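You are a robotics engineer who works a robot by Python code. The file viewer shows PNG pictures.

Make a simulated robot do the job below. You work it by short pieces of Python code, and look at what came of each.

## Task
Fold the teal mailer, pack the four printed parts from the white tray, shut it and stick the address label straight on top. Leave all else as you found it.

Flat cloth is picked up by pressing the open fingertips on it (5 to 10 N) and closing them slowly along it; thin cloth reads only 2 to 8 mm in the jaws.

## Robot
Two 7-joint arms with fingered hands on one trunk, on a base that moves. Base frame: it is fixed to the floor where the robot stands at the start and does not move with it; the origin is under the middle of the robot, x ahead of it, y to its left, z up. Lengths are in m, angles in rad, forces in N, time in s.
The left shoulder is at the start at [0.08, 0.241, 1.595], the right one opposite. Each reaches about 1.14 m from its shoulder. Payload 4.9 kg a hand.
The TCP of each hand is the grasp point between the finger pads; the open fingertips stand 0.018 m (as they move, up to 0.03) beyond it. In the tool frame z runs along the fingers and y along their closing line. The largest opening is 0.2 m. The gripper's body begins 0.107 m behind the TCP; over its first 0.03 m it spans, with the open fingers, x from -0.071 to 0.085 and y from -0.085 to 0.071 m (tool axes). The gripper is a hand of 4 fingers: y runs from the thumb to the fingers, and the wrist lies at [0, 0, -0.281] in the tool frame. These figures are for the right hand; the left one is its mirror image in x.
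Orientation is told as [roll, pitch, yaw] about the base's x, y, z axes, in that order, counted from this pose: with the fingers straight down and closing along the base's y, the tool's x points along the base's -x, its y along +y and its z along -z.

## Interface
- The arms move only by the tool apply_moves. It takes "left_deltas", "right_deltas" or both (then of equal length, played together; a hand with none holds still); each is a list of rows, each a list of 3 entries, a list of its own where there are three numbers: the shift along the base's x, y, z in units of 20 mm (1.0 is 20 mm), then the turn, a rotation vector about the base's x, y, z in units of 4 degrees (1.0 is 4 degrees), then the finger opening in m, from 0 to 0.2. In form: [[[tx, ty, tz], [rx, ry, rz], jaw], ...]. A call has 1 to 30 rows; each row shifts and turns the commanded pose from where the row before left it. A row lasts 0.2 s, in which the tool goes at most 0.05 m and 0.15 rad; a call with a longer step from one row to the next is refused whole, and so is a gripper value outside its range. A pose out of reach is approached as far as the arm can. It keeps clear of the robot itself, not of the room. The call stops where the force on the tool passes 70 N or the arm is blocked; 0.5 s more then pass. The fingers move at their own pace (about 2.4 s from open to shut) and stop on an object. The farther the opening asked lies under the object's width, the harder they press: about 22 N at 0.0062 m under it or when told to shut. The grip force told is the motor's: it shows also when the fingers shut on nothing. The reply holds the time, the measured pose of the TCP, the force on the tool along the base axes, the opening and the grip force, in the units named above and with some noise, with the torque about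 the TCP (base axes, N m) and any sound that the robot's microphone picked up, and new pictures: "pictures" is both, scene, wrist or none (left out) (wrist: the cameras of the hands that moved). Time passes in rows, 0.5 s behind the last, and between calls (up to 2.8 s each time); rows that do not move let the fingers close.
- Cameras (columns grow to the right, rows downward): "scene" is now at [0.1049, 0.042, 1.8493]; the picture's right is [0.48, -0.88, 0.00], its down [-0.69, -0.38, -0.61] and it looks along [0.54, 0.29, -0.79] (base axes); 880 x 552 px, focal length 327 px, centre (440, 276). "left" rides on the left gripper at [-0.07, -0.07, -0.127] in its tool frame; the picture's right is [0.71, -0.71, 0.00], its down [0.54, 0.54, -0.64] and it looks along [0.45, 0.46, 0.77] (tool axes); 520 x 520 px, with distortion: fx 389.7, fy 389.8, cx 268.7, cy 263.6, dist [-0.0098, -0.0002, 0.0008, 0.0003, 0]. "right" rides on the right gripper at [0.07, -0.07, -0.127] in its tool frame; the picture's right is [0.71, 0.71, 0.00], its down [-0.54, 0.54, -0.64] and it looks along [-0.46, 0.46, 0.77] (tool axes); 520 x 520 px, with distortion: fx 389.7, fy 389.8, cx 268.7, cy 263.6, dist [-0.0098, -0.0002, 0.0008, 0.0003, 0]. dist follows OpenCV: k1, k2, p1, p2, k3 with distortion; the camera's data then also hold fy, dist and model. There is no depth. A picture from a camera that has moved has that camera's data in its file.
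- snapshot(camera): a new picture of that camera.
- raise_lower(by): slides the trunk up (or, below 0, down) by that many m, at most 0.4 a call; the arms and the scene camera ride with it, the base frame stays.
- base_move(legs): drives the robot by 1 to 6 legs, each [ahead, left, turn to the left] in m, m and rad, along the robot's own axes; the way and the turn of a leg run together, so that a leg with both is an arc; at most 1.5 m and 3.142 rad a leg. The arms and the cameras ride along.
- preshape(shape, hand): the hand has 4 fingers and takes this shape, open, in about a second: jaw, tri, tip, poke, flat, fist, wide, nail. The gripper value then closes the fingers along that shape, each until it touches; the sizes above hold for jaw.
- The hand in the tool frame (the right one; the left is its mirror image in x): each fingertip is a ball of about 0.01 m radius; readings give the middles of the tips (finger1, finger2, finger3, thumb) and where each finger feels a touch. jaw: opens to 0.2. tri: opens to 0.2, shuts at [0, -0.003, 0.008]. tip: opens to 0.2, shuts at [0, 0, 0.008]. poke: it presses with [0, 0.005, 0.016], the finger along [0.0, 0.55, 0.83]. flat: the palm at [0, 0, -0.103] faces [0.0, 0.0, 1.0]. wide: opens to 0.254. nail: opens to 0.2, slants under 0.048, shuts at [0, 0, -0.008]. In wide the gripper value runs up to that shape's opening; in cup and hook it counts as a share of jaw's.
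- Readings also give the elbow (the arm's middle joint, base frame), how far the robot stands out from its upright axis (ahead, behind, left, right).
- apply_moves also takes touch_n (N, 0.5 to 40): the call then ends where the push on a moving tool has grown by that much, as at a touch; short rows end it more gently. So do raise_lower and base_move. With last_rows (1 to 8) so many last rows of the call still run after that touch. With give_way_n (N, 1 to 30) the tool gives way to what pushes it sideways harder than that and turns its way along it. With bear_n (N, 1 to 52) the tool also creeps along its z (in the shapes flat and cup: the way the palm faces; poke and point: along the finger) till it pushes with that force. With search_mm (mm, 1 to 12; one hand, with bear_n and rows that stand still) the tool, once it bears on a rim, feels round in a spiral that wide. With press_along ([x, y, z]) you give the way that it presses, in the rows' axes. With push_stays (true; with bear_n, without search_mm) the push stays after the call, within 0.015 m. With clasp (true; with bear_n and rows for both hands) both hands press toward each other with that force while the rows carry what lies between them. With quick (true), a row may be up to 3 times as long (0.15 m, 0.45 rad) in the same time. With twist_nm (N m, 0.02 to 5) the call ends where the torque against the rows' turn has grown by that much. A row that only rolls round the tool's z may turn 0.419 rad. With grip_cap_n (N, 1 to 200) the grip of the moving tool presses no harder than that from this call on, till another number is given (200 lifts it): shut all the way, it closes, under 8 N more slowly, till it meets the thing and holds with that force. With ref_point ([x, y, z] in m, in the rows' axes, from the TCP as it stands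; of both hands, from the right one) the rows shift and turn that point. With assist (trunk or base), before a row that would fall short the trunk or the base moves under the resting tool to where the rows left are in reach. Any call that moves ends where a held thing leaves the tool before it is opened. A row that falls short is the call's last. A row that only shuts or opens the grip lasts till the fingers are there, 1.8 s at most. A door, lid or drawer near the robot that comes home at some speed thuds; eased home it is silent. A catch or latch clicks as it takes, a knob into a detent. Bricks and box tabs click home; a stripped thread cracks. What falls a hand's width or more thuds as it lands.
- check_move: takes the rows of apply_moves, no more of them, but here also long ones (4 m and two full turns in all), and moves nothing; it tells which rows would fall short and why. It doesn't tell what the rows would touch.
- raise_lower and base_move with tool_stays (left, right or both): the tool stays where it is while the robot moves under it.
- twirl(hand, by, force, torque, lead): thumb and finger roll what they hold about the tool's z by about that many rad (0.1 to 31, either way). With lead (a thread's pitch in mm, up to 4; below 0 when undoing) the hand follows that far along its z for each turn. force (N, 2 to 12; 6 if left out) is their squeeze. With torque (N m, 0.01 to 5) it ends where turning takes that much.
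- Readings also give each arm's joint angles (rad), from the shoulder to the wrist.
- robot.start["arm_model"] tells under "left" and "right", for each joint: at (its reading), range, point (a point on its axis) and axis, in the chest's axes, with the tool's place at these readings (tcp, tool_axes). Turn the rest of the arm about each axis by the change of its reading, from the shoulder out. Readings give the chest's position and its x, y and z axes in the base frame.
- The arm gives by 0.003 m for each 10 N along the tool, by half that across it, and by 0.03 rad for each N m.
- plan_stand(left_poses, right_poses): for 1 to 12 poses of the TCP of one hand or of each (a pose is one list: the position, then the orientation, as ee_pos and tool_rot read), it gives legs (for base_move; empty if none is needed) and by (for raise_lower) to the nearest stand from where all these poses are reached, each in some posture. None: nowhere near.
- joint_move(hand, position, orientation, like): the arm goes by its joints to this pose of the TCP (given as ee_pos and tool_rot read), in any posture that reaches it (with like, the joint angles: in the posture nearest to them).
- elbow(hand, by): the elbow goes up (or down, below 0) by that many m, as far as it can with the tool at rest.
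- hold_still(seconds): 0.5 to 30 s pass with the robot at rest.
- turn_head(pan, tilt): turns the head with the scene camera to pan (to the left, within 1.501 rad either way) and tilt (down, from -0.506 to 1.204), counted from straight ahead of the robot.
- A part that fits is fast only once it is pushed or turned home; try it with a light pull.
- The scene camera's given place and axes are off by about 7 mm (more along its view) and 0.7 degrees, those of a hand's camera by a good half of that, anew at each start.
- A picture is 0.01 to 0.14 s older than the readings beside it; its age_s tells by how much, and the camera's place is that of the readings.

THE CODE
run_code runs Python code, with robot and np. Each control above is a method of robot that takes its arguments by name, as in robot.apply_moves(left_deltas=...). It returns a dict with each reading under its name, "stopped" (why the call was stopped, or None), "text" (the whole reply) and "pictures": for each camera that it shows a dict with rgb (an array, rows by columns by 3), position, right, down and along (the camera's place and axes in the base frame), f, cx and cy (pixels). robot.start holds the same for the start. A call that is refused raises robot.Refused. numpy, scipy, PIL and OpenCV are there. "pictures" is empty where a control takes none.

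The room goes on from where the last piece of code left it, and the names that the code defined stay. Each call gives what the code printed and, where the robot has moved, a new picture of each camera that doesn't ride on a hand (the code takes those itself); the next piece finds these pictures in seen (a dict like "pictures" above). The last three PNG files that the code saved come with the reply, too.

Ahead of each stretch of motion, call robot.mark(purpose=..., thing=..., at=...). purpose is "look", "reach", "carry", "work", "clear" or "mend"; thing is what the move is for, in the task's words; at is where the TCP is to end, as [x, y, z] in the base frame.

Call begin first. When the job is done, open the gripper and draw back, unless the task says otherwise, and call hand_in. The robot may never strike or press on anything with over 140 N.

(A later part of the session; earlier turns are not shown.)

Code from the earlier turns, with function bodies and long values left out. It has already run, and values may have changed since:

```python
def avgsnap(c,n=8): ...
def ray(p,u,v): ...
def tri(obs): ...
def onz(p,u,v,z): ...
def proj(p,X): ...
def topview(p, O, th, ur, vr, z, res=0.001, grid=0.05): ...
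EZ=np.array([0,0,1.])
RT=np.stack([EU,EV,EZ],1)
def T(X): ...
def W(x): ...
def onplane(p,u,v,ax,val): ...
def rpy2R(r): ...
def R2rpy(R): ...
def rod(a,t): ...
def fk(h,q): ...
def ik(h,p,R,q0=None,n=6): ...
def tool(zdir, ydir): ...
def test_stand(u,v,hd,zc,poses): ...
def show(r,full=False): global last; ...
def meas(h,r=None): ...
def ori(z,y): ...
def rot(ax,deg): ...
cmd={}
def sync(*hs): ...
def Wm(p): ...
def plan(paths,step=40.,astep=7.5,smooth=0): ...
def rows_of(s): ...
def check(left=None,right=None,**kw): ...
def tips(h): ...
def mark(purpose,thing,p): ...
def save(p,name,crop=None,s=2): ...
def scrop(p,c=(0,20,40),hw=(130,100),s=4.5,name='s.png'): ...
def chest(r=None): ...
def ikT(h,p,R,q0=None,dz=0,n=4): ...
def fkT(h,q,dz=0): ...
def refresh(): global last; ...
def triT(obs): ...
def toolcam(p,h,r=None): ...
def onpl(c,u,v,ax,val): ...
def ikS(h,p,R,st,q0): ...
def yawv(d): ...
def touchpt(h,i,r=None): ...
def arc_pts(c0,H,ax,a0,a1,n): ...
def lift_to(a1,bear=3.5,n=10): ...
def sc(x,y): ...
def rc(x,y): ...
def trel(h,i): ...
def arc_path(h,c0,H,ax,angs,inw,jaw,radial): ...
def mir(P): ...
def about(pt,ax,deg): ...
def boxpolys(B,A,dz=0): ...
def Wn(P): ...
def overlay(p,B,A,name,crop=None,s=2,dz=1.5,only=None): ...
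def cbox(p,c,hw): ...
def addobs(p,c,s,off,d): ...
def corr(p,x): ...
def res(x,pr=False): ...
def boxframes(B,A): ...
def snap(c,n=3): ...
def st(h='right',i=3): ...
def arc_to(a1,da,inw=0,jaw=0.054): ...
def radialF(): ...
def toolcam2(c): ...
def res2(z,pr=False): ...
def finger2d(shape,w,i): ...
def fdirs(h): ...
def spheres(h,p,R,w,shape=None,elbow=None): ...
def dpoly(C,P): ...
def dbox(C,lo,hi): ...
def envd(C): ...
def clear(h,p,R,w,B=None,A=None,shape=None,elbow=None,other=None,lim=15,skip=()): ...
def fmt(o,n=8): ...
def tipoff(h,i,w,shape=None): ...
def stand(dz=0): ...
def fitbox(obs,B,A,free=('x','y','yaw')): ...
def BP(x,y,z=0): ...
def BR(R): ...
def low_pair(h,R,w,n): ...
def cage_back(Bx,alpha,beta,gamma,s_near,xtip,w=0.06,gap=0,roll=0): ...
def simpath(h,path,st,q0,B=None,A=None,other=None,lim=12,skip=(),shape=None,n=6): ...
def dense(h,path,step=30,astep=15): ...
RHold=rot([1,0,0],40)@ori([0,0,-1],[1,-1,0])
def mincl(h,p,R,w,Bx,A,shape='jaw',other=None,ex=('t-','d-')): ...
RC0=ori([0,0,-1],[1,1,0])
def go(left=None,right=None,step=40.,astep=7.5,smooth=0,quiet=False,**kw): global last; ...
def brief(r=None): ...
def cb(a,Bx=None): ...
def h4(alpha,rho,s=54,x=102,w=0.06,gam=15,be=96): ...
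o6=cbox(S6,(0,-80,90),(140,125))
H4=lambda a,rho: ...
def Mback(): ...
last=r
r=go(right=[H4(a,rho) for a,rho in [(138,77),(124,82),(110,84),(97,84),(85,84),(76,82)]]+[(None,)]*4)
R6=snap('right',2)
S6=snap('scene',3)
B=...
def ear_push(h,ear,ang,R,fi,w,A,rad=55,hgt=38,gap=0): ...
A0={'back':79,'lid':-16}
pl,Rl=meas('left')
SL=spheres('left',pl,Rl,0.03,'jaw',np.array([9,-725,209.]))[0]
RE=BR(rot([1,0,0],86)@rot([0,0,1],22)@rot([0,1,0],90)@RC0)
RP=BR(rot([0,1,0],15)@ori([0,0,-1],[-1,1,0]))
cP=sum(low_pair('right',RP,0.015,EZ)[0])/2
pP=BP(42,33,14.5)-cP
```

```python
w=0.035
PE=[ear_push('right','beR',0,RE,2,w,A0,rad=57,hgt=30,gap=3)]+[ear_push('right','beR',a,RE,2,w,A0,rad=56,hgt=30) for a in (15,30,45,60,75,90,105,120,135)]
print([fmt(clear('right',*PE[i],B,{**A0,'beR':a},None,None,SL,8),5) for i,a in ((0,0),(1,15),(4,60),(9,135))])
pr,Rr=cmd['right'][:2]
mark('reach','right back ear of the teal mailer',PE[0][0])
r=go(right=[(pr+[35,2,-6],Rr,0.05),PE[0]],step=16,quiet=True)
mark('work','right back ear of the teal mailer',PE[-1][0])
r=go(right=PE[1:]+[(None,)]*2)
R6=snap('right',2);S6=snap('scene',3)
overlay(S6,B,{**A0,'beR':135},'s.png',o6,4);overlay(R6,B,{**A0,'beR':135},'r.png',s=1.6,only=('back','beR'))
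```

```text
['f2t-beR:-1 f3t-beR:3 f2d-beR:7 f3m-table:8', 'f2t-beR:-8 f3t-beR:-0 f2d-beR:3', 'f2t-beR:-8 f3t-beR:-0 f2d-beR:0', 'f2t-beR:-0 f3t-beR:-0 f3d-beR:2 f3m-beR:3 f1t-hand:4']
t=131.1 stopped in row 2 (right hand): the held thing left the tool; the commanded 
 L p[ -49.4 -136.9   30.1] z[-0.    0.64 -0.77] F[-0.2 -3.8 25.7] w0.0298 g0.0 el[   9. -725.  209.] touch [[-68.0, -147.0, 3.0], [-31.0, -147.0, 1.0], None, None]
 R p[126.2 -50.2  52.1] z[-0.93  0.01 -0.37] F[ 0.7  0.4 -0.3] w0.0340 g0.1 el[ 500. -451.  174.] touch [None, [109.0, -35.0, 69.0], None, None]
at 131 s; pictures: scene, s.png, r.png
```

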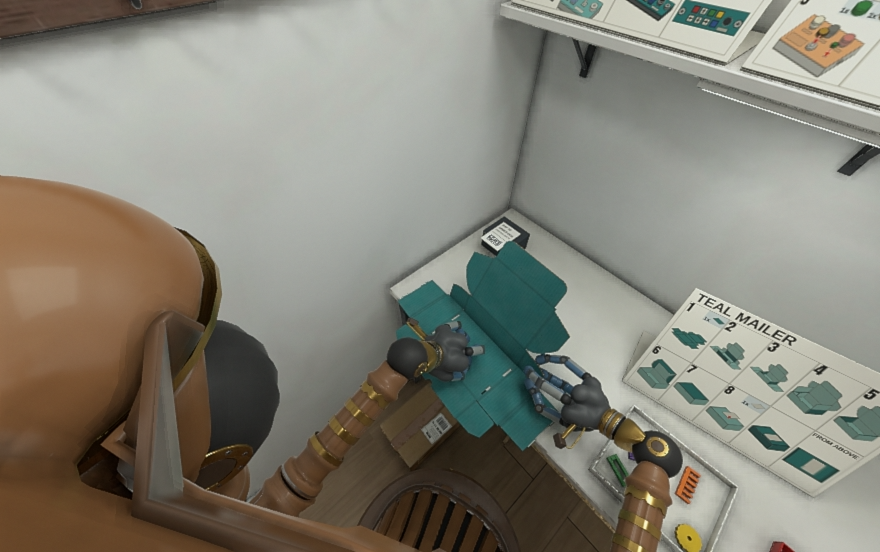

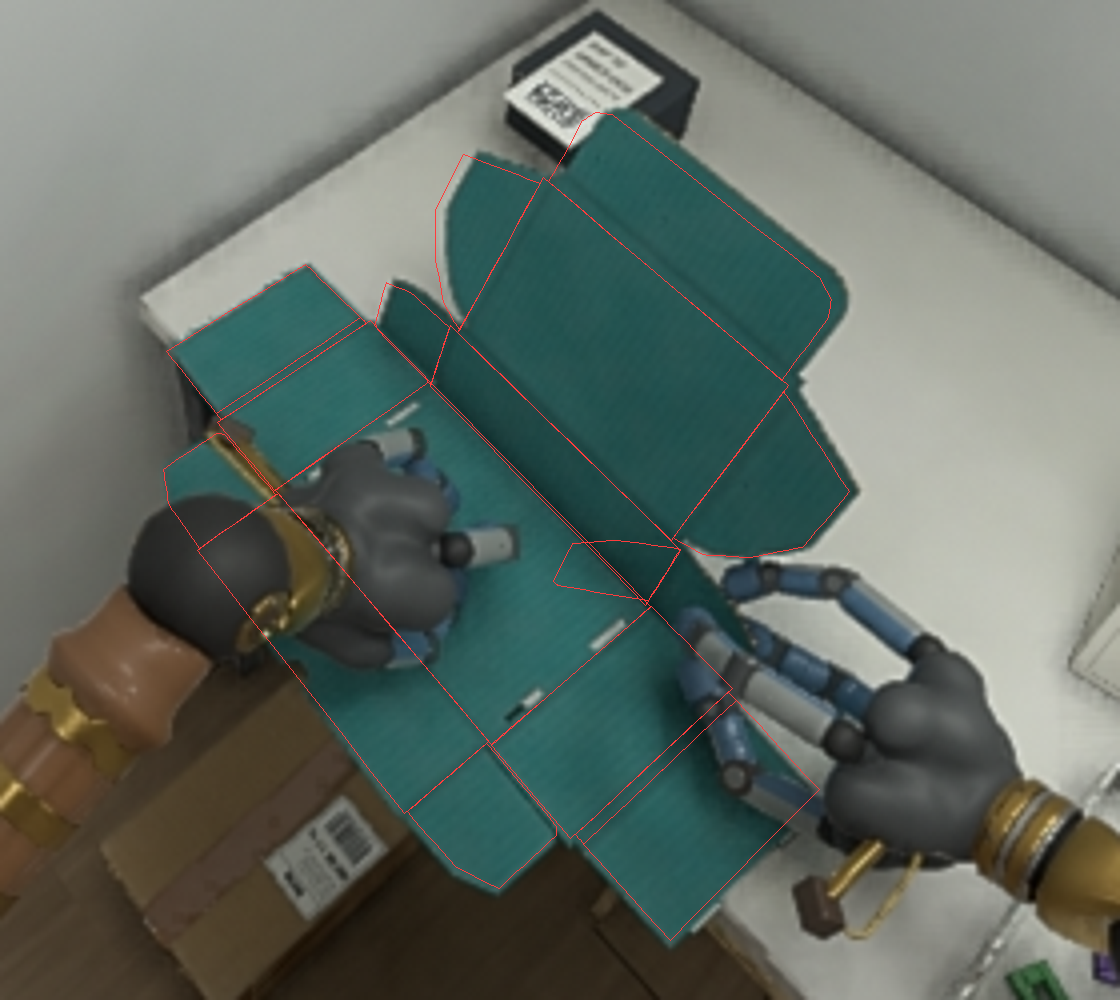

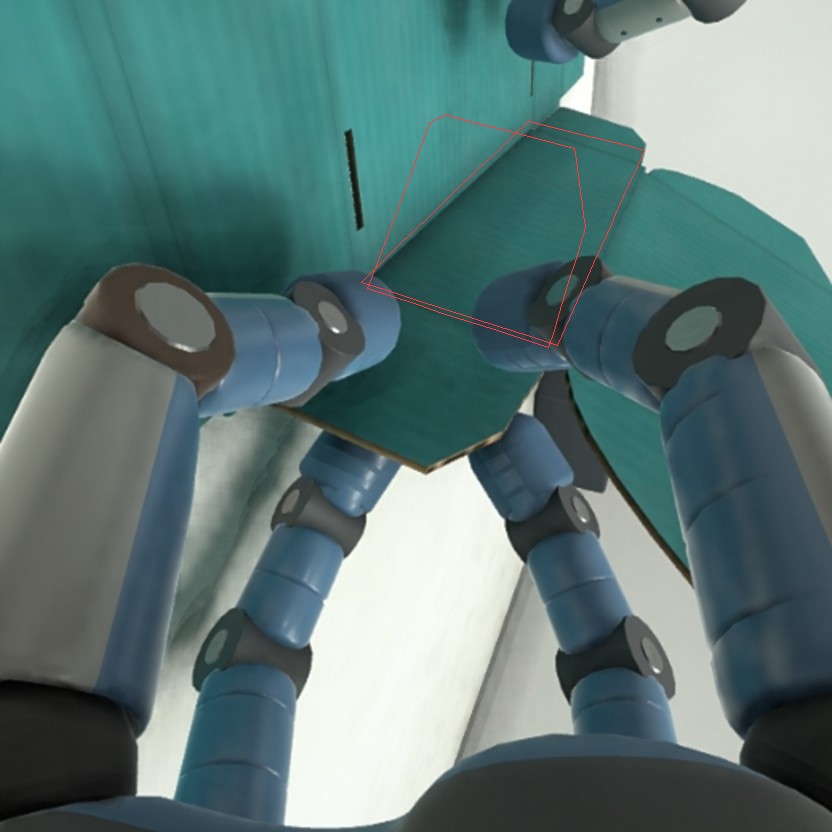

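```python
A0={'back':76,'lid':-15}
PE=[ear_push('right','beR',a,RE,2,w,A0,rad=56,hgt=h_) for a,w,h_ in [(5,.05,38),(20,.05,38),(35,.05,38),(50,.05,38),(65,.05,38),(80,.05,37),(95,.05,36),(108,.036,35),(121,.036,34),(135,.036,34)]]
print([fmt(clear('right',*PE[i],B,{**A0,'beR':a},None,None,SL,8),5) for i,a in ((0,5),(1,20),(4,65),(7,108),(9,135))])
r=go(right=PE+[(None,)]*2)
R6=snap('right',2);S6=snap('scene',3)
overlay(S6,B,{**A0,'beR':135},'s.png',o6,4);overlay(R6,B,{**A0,'beR':135},'r.png',s=1.6,only=('back','beR'))
```

```text
['f2m-dustR:-3 f2d-dustR:-1 f3t-beR:0 f2t-dustR:3 f2t-beR:4', 'f3t-beR:0 f2t-beR:4 f2m-dustR:5 f2d-dustR:7', 'f3t-beR:0', 'f3t-beR:-0 f2t-beR:2 f3d-beR:7', 'f3t-beR:-0 f3d-beR:2 f1t-hand:3 f3m-beR:3 f1d-hand:4']
t=134.0 
 L p[ -50.8 -135.3   30.6] z[ 0.    0.65 -0.76] F[-3.1  1.3 24.9] w0.0298 g0.0 el[   6. -724.  208.] touch [[-68.0, -146.0, 3.0], [-35.0, -146.0, 4.0], None, None]
 R p[  33.2 -107.3   70.7] z[-0.93  0.   -0.37] F[-1.5 -2.5  3.1] w0.0346 g0.1 el[ 503. -467.  180.] touch [None, None, [29.0, -87.0, 53.0], None]
  ! right off cmd by [-2.4 -2.5  2.3] deg 0.5
at 134 s; pictures: scene, s.png, r.png
```

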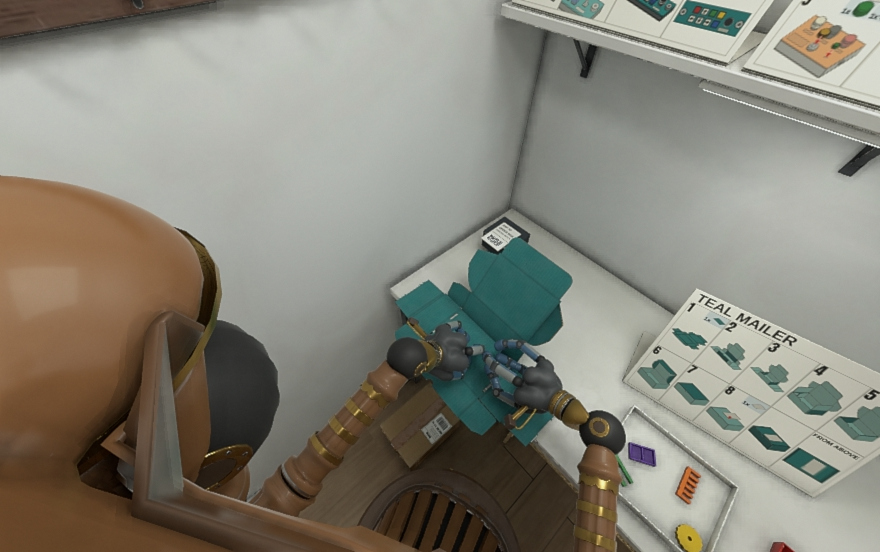

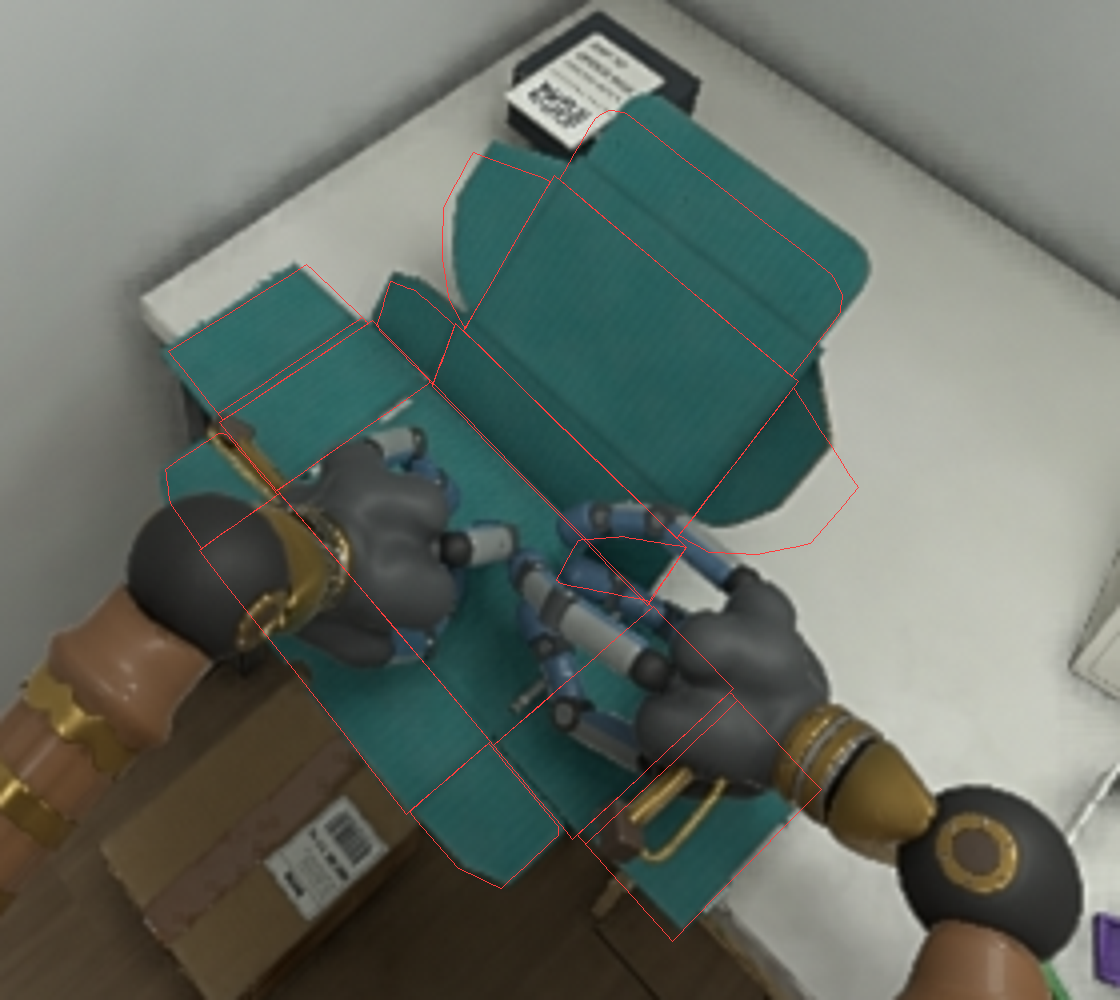

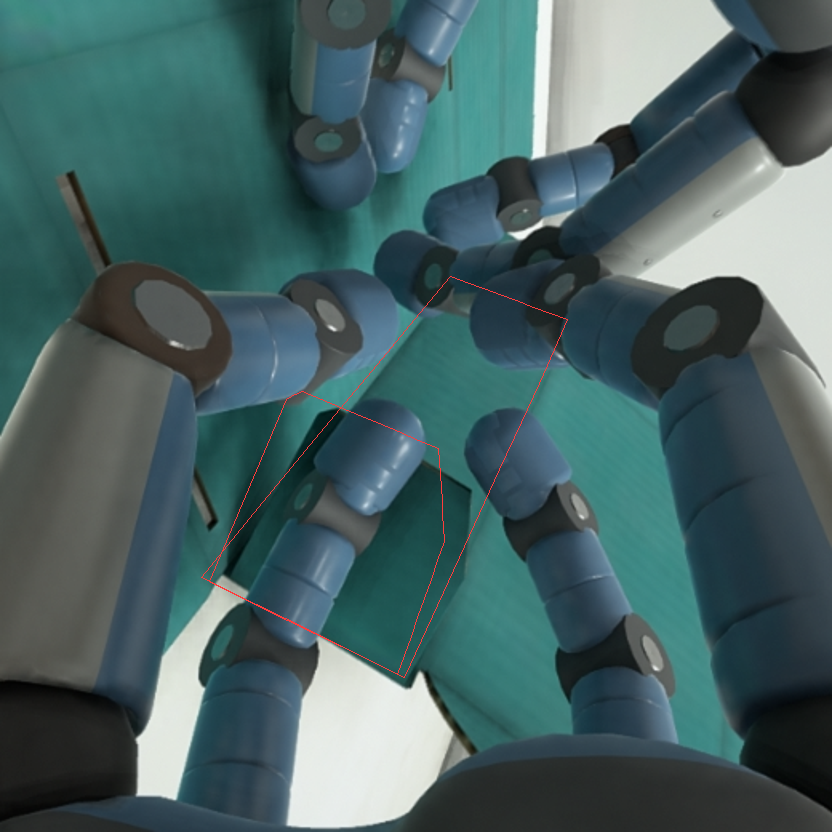

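```python
B=[-48,-118,-2.0];A0={'back':75,'lid':-15,'beR':80,'dustR':25}
RP=BR(rot([0,1,0],14)@ori([0,0,-1],[-1,1,0]))
cP=sum(low_pair('right',RP,0.012,EZ)[0])/2;pP=BP(44,28,14.5)-cP
RF=BR(RHold)
def fw(a,gap=0,s=57,u=-66,R=None,w=0.06):
    R=RF if R is None else R
    F=boxframes(B,{'front':a})['front'];t=(F@[u,-74-s,-12.5-gap,1])[:3]
    return (t-(R@tipoff('left',0,w)+R@tipoff('left',1,w))/2,R,w)
SR=spheres('right',pP,RP,0.012,'jaw',np.array([397,-300,180.]))[0]
print('presser',fmt(clear('right',pP,RP,0.012,B,{**A0,'front':138},lim=14,skip=('table','base'))))
q=simpath('left',[fw(0,3,89),fw(0,3)]+[fw(a) for a in (25,50,80,110,138)],stand(),last['left_joint angles'],B,[{**A0,'front':a} for a in (0,0,25,50,80,110,138)],SR)
e1=ear_push('right','beR',100,RE,2,0.03,A0,rad=56,hgt=36);e2=ear_push('right','beR',72,RE,2,0.012,A0,rad=56,hgt=42)
Rm=rot([0,1,0],-25)@RE
PR=[e1,e2,(e2[0]+[0,-5,55],Rm,0.012),(pP+[25,-8,100],rot([0,1,0],8)@RP,0.012),(pP+[0,0,45],RP,0.012),(pP+[0,0,8],RP,0.012)]
q=simpath('right',dense('right',PR,30,20),stand(),last['right_joint angles'],B,A0,None,lim=6)
```

```text
presser f4m-front:-0 f4p-front:0 f1m-front:6 f3p-back:7 f3m-back:9 f3p-lid:12 f2p-lid:12 f2p-back:12
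[-119. -262.   10.] e0 q4 2.3 q6 -0.9 q7 -2.7 f4t-front:8 f3t-front:8 f1t-front:11 f2t-front:11
[-118. -230.   10.] e0 q4 2.3 q6 -0.9 q7 -2.7 f2m-front:-0 f1m-front:-0 f1d-front:0 f2d-front:0 f1m-feL:2 f2t-front:2
[-118. -230.   38.] e0 q4 2.3 q6 -1.0 q7 -2.7 f2t-front:0 f1t-front:0 f2d-front:3 f1d-front:3 f2m-front:6 f1m-front:6
[-118. -220.   61.] e0 q4 2.4 q6 -1.0 q7 -2.6 f2t-front:-0 f1t-front:-0 f2d-front:7 f1d-front:7 f1t-feL:9 f1d-feL:10
[-117. -196.   80.] e0 q4 2.4 q6 -1.1 q7 -2.6 f2t-front:0 f1t-front:0 f1t-feL:10 f2d-front:10 f1d-front:10
[-116. -166.   83.] e0 q4 2.4 q6 -1.2 q7 -2.6 f2t-front:-0 f1t-front:-0 f1t-feL:10 f2d-front:11 f1d-front:11
[-115. -139.   73.] e0 q4 2.3 q6 -1.2 q7 -2.6 f2t-front:-0 f1t-front:0 f2d-front:9 f1d-front:9 f1t-feL:10 f1d-feL:12
[  52. -108.   70.] e0 q4 2.0 q6 -1.1 q7 -0.4 f3m-beR:-13 f3d-beR:-6 f3t-beR:5
[  68. -110.   71.] e0 q4 2.0 q6 -1.2 q7 -0.4 f3t-beR:-11 f3d-beR:-9 f3m-beR:2
[  83. -103.   70.] e0 q4 2.0 q6 -1.2 q7 -0.5 f3t-beR:-8 f2t-beR:-7 f2d-beR:-1 f4t-beR:0 f3d-beR:3 f1t-beR:5
[ 98. -96.  69.] e0 q4 2.0 q6 -1.2 q7 -0.5 f2t-beR:-1 f1t-beR:1 f4t-beR:5
[ 98. -99.  96.] e0 q4 2.2 q6 -1.4 q7 -0.2 
[  98. -101.  124.] e0 q4 2.3 q6 -1.6 q7 0.0 
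[  69. -101.  124.] e0 q4 2.2 q6 -1.7 q7 0.1 
[  41. -100.  125.] e0 q4 2.2 q6 -1.8 q7 0.2 
[ 13. -99. 125.] e0 q4 2.1 q6 -1.9 q7 0.3 
[  5. -97. 107.] e0 q4 2.0 q6 -1.9 q7 0.3 
[ -4. -94.  88.] e0 q4 1.9 q6 -1.9 q7 0.3 
[-12. -91.  70.] e0 q4 1.9 q6 -1.8 q7 0.3 
[-12. -91.  51.] e0 q4 1.9 q6 -1.8 q7 0.3 
[-12. -91.  33.] e0 q4 1.8 q6 -1.8 q7 0.3
at 134 s; pictures: none, as the robot has not moved
```

```python
pP=BP(44,32,14.5)-cP
e1=ear_push('right','beR',100,RE,2,0.03,A0,rad=56,hgt=36);e2=ear_push('right','beR',62,RE,2,0.012,A0,rad=56,hgt=42)
mark('clear','right back ear of the teal mailer',e2[0])
r=go(right=[e1,e2],step=25,quiet=True)
sync('left');pl=cmd['left'][0];f0=fw(0,4,90)
mark('reach','floor and front wall of the teal mailer',f0[0])
PR=[(e2[0]+[0,-3,52],Rm,0.012),(pP+[25,-8,100],rot([0,1,0],8)@RP,0.012),(pP+[0,0,45],RP,0.012),(pP+[0,0,9],RP,0.012)]
PL=[(pl+[-5,-8,32],RHold,0.06),(f0[0]+[15,20,62],RF,0.06),(f0[0]+[0,-3,35],RF,0.06),(f0[0]+[0,0,10],RF,0.06)]
check(left=PL,right=PR)
r=go(left=PL,right=PR,step=32,smooth=1);sync()
S6=snap('scene',3);L6=snap('left',2);R6=snap('right',2)
overlay(S6,B,A0,'s.png',o6,4);overlay(L6,B,A0,'l.png',s=1.4,only=('front','feL','feR'));overlay(R6,B,A0,'r.png',s=1.4,only=('back','beR','beL'))
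```

```text
10 rows: every row is in reach
left fingertips at the last pose, as now bent (base frame): [[0.395, 0.484, 0.84], [0.402, 0.454, 0.841], [0.429, 0.458, 0.862], [0.421, 0.493, 0.862]]
right fingertips at the last pose, as now bent (base frame): [[0.59, 0.428, 0.878], [0.613, 0.435, 0.878], [0.613, 0.414, 0.877], [0.595, 0.406, 0.872]]
t=139.4 
 L p[-116.  -262.     7.1] z[ 0.03  0.64 -0.77] F[ 0.1  0.2 -0.3] w0.0604 g0.0 el[ -35. -841.  291.] 
 R p[-11.1 -88.7  31.3] z[-0.24  0.01 -0.97] F[ 0.2 -0.6  0. ] w0.0123 g0.0 el[ 395. -298.  182.] 
  ! left off cmd by [  3.1   1.3 -11.9] deg 0.6
at 139 s; pictures: scene, s.png, l.png, r.png
```

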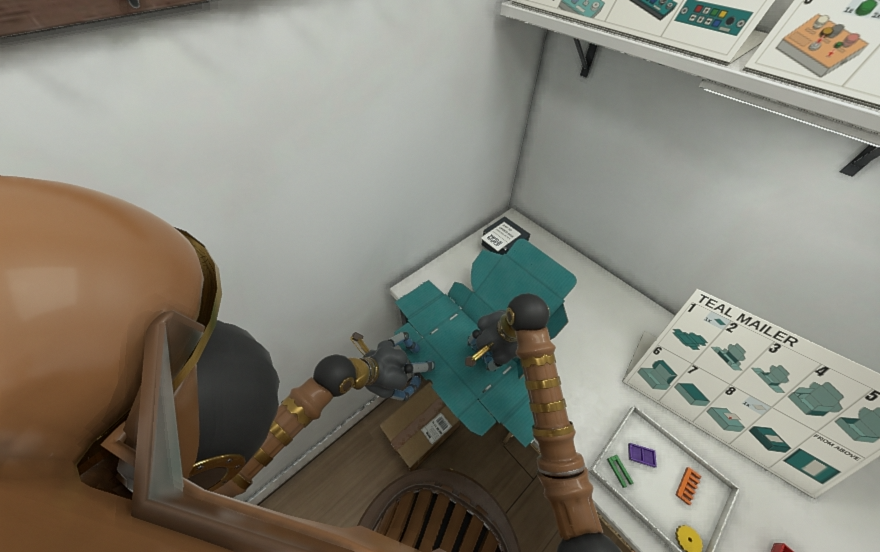

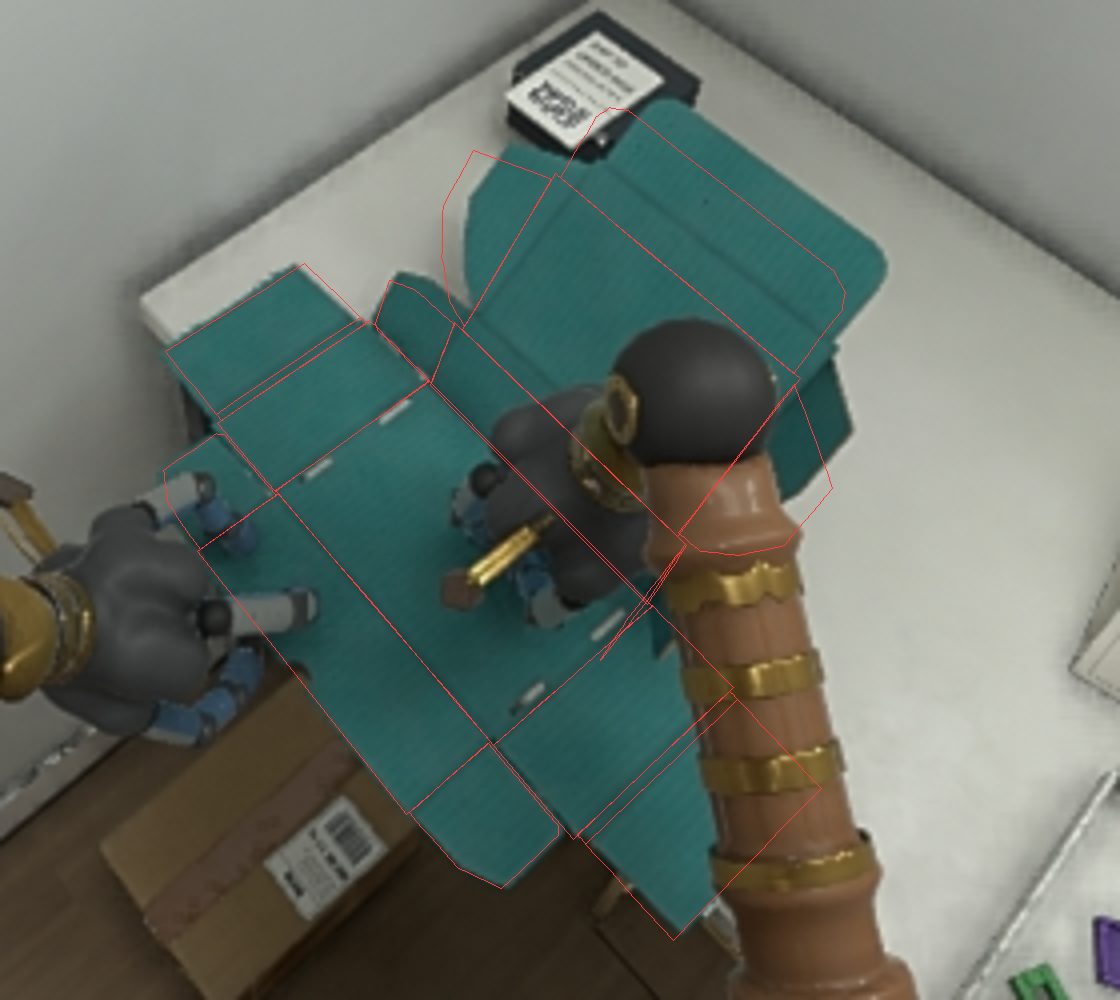

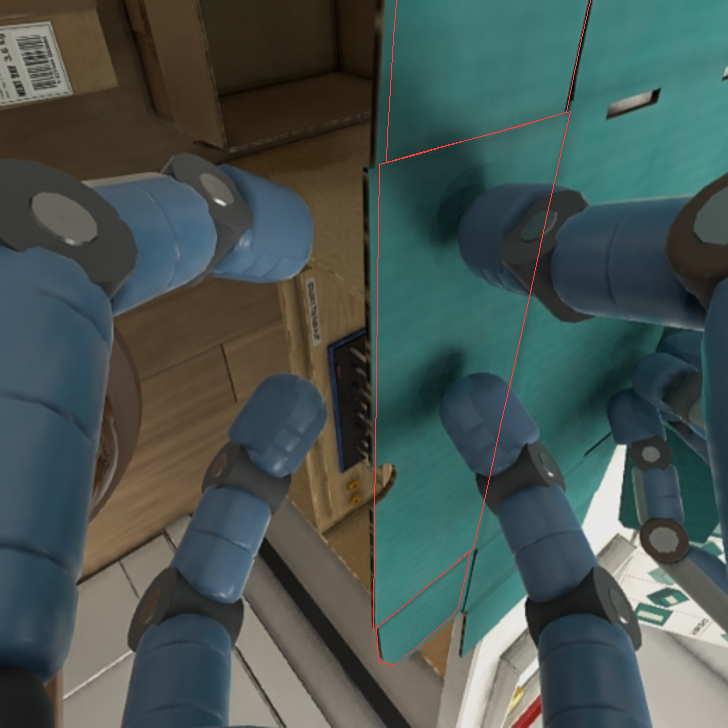

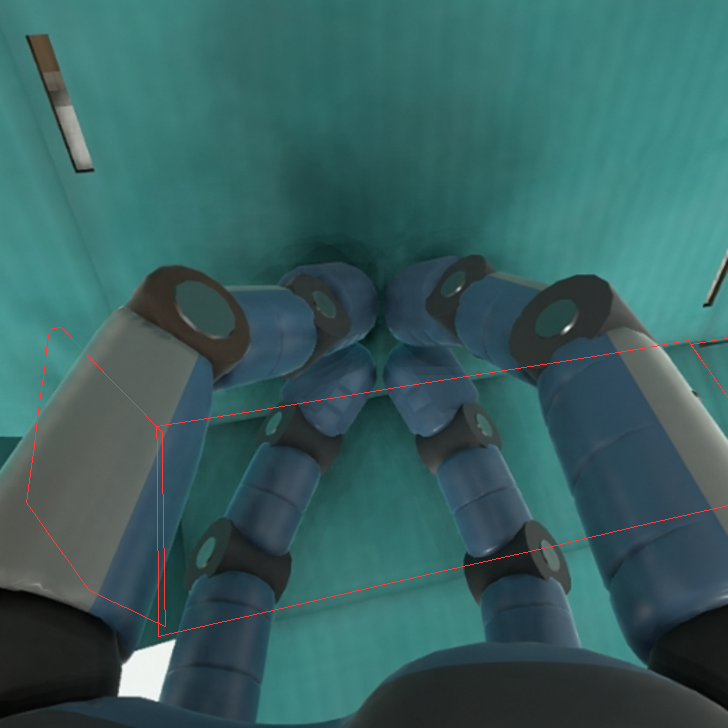

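```python
B,A=fitbox([(S6,o6,4,dict(dL=(510,145),lR=(836,347),lL=(597,165),iLb=(298,265),iLf=(163,352),iRf=(677,934),s1=(528,698),s2=(607,626),s3=(318,470),s4=(395,411),feR=(503,888),beL=(398,272),dR=(853,428))),(L6,(0,0),1.4,dict(fL=(367,168),s3=(634,103),bLf=(568,112)))],B,{'back':65,'lid':-15,'dustR':25},free=('x','y','yaw','back','lid','dustR'))
A0=dict(A);A0['beR']=62;RF=BR(RHold)
mark('reach','floor of the teal mailer',pP)
pP=BP(44,32,14.5)-cP
r=go(right=[(pP+[0,0,-1],RP,0.012)],step=3,quiet=True)
r=go(right=[(None,)]*6,bear_n=22,press_along=[0,0,-1],push_stays=True,quiet=True)
mark('work','front wall of the teal mailer',fw(132)[0])
r=go(left=[fw(0,4,72),fw(0,3,57)]+[fw(a) for a in np.linspace(12,132,11)]+[(None,)]*2,step=18)
S6=snap('scene',3);L6=snap('left',2)
overlay(S6,B,{**A0,'front':130},'s.png',o6,4);overlay(L6,B,{**A0,'front':130},'l.png',s=1.4,only=('front','feL','feR'))
```

```text
fit {'x': -49.7, 'y': -117.5, 'yaw': -1.0, 'back': 57.2, 'lid': -16.0, 'dustR': 46.3} res px [0.6 1.8 0.4 0.2 0.8 0.4 0.5 0.7 0.4 0.4 1.1 0.6 1.2 4.1 3.4 5.1]
t=145.5 
 L p[-115.7 -145.2   77.9] z[ 0.02  0.64 -0.77] F[-0.2 -2.9  0.7] w0.0598 g0.0 el[ -40. -728.  214.] touch [None, [-85.0, -148.0, 52.0], None, None]
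 R p[-15.6 -81.   24.1] z[-0.24  0.02 -0.97] F[-0.5  2.5 22.3] w0.0130 g0.1 el[ 393. -292.  179.] touch [None, None, [-6.0, -75.0, 3.0], [-5.0, -89.0, 2.0]]
at 145 s; pictures: scene, s.png, l.png
```

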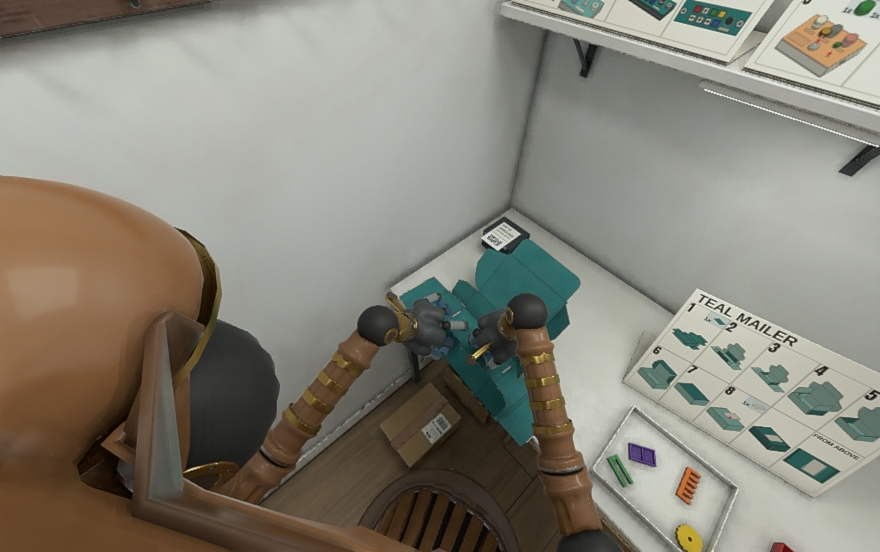

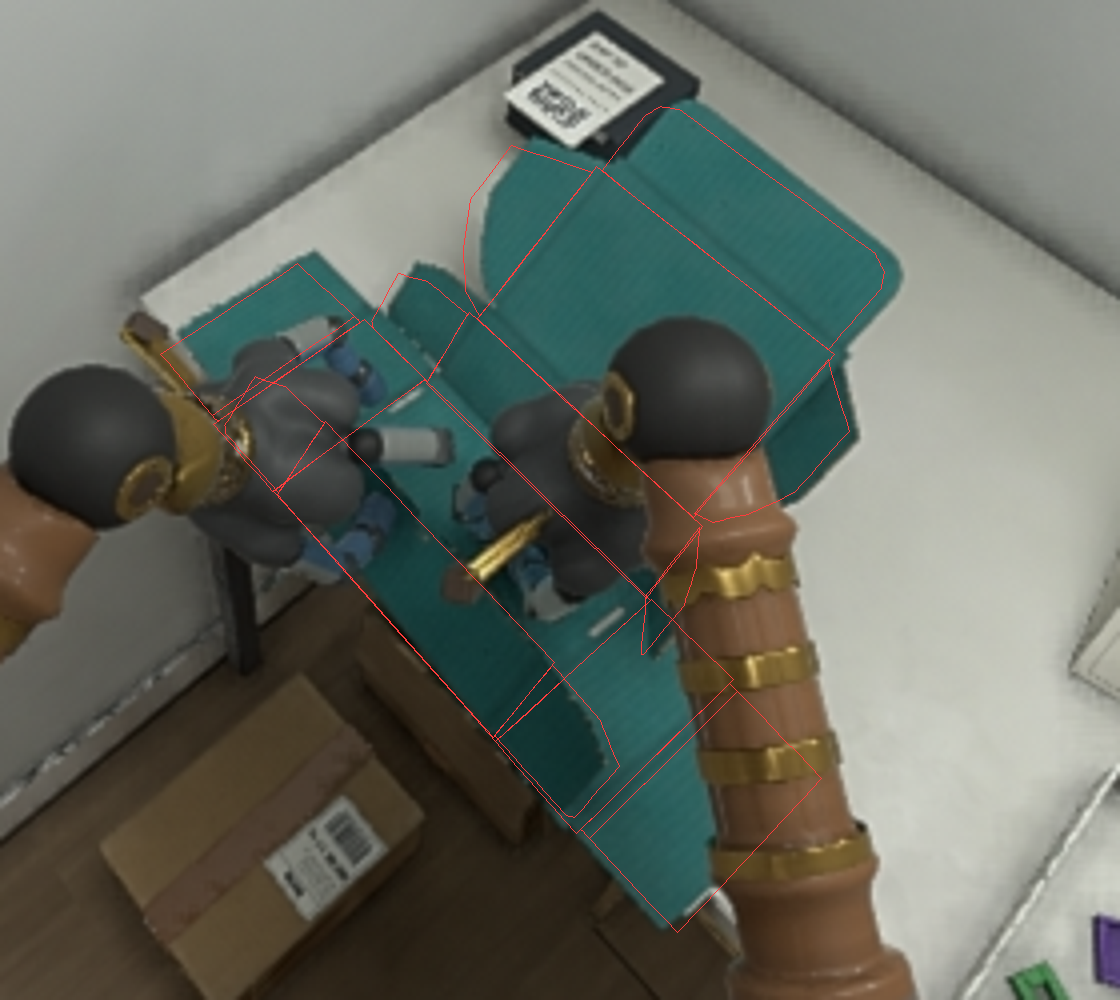

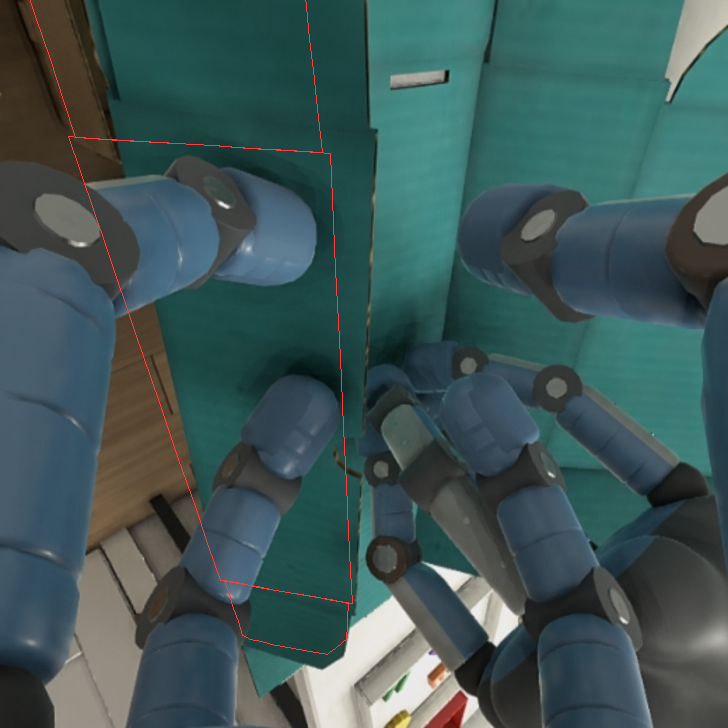

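```python
import inspect, time
S7=snap('scene',3);L7=snap('left',2);R7=snap('right',2)
print(o6)
print(last['text'])
```

```text
(355, 214, 635, 464)
time: 145.5
left_ee_pos: [0.5199, 0.5019, 0.9279]
left_tool_rot: [-0.532, 0.477, 2.485]
left_ft_force: [-3.4, -0.7, 1.5]
left_mean force: [-2.88, -0.62, 0.74]
left_moment: [-0.1, 0.05, -0.06]
left_gripper_width: 0.0598
left_grasp_force: 0.0
left_shape: jaw
left_fingertips: [[-0.0383, -0.0006, 0.0089], [0.0033, 0.0369, 0.0075], [0.0396, 0.001, 0.0074], [0.0006, -0.0399, 0.008]]
left_touch: [-, [0.0088, 0.0346, 0.0181], -, -]
left_joint angles: [-0.555, -0.531, 0.51, 2.347, 0.4, -1.178, -2.555]
left_elbow: [-0.0199, 0.2689, 1.0638]
right_ee_pos: [0.609, 0.4232, 0.8741]
right_tool_rot: [0.178, 0.166, -0.53]
right_ft_force: [3.9, 1.7, 21.1]
right_mean force: [2.29, 1.18, 22.26]
right_still pressing with: 22
right_moment: [-0.17, -0.12, -0.01]
right_gripper_width: 0.013
right_grasp_force: 0.1
right_shape: jaw
right_fingertips: [[0.0148, 0.0002, 0.0078], [-0.0004, 0.0164, 0.0069], [-0.0161, -0.0001, 0.0085], [-0.0003, -0.0159, 0.008]]
right_touch: [-, -, [-0.014, -0.0055, 0.0182], [-0.0064, -0.0167, 0.0189]]
right_joint angles: [-0.33, 0.155, -0.323, 1.812, 0.166, -1.74, 0.307]
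right_elbow: [0.5175, -0.0274, 1.029]
left joints allow a turn about the tool's z of: [1.571, -2.618]
trunk travel left (down, up): [-0.484, 0.356]
robot x, y, heading: [0.2543, 0.0233, 0.633]
stands out: [0.583, 0.3, 0.433, 0.339]
chest position: [0.2571, 0.0242, 1.467]
chest axes: [[0.806, 0.5919, -0.0009], [-0.5919, 0.806, -0.0011], [0.0001, 0.0014, 1.0]]
head pan, tilt: [0.496, 0.906]
stops so far: 1
at 145 s; pictures: none, as the robot has not moved
```

```python
A=dict(A0);A['front']=130
save(S7,'s7.png',o6,4)
overlay(S7,B,A,'s7o.png',o6,4)
save(L7,'l7.png',None,2)
```

```text
at 145 s; pictures: s7.png, s7o.png, l7.png
```

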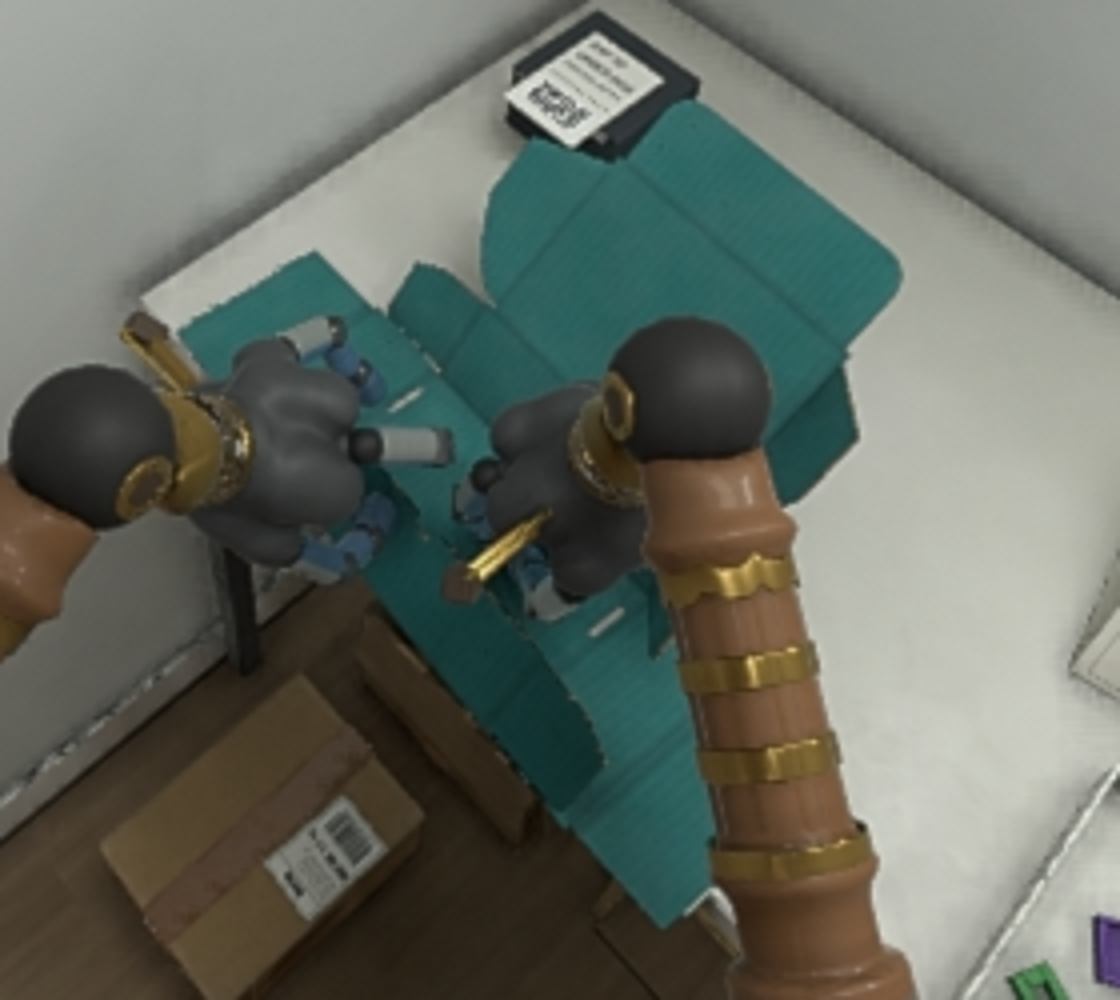

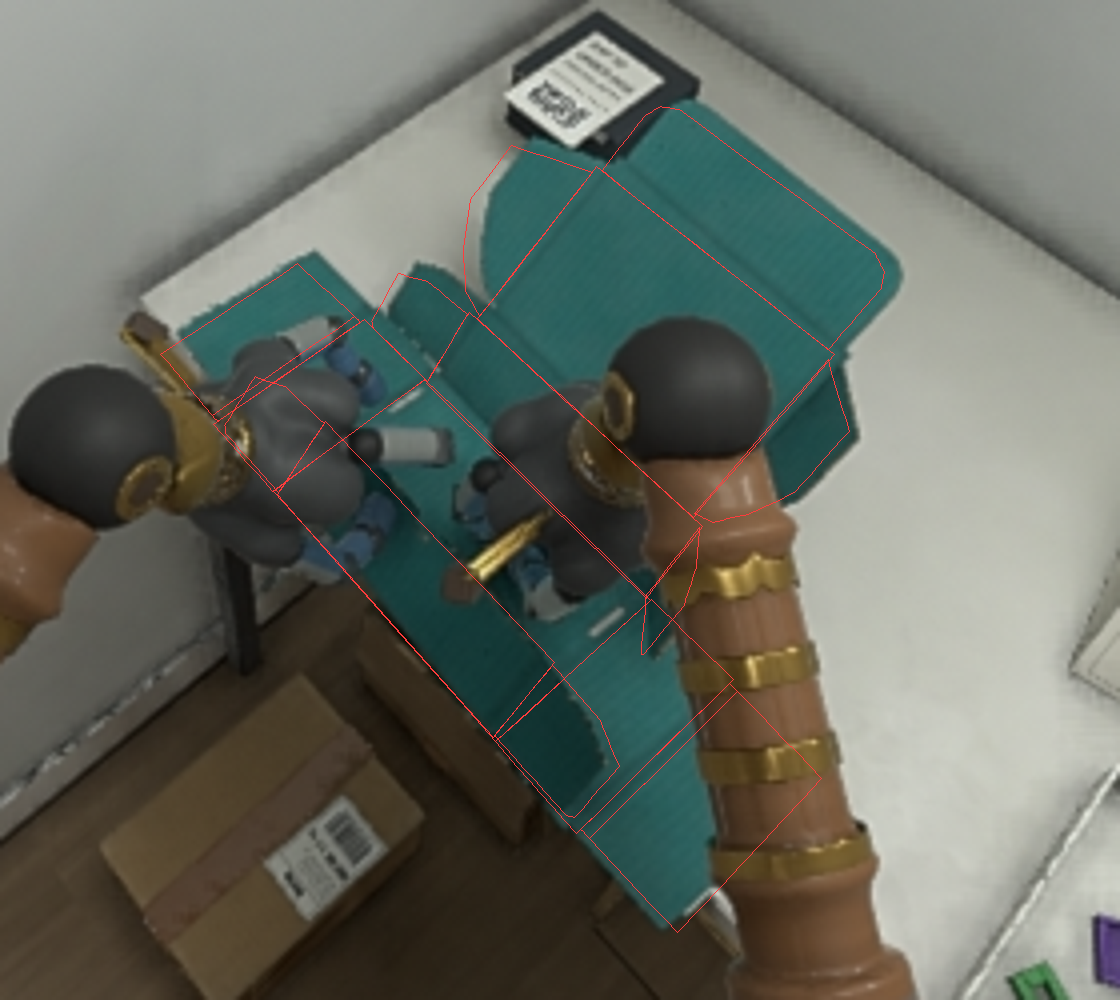

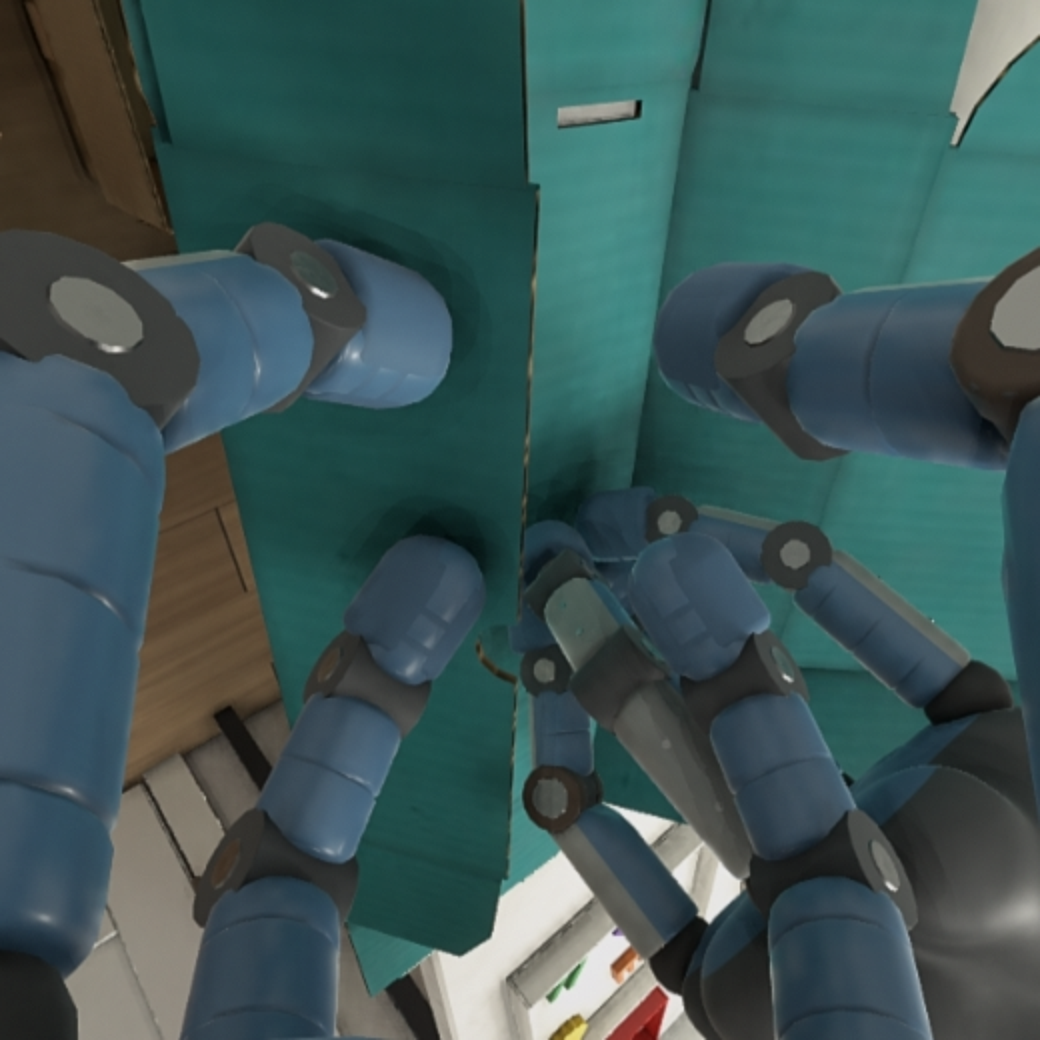

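```python
obs=[(S7,o6,4,dict(iLb=(314,253),iLf=(175,332),s4=(405,401),s2=(606,622),iRf=(665,930),beL=(417,263),dL=(533,138),lR=(849,353),dR=(860,437))),
     (L7,(0,0),2,dict(s4=(599,114),fL=(539,186),nL=(957,143)))]
B,A=fitbox(obs,B,A,free=('x','y','yaw','back','lid','dustR','front'))
overlay(S7,B,A,'s7o.png',o6,4)
overlay(L7,B,A,'l7o.png',None,2)
overlay(R7,B,A,'r7o.png',None,2)
```

```text
fit {'x': -51.7, 'y': -107.5, 'yaw': -3.5, 'back': 58.0, 'lid': -15.7, 'dustR': 44.5, 'front': 129.3} res px [1.2 1.4 1.4 2.  1.4 0.3 0.5 0.8 0.  2.3 1.2 2.8]
at 145 s; pictures: s7o.png, l7o.png, r7o.png
```

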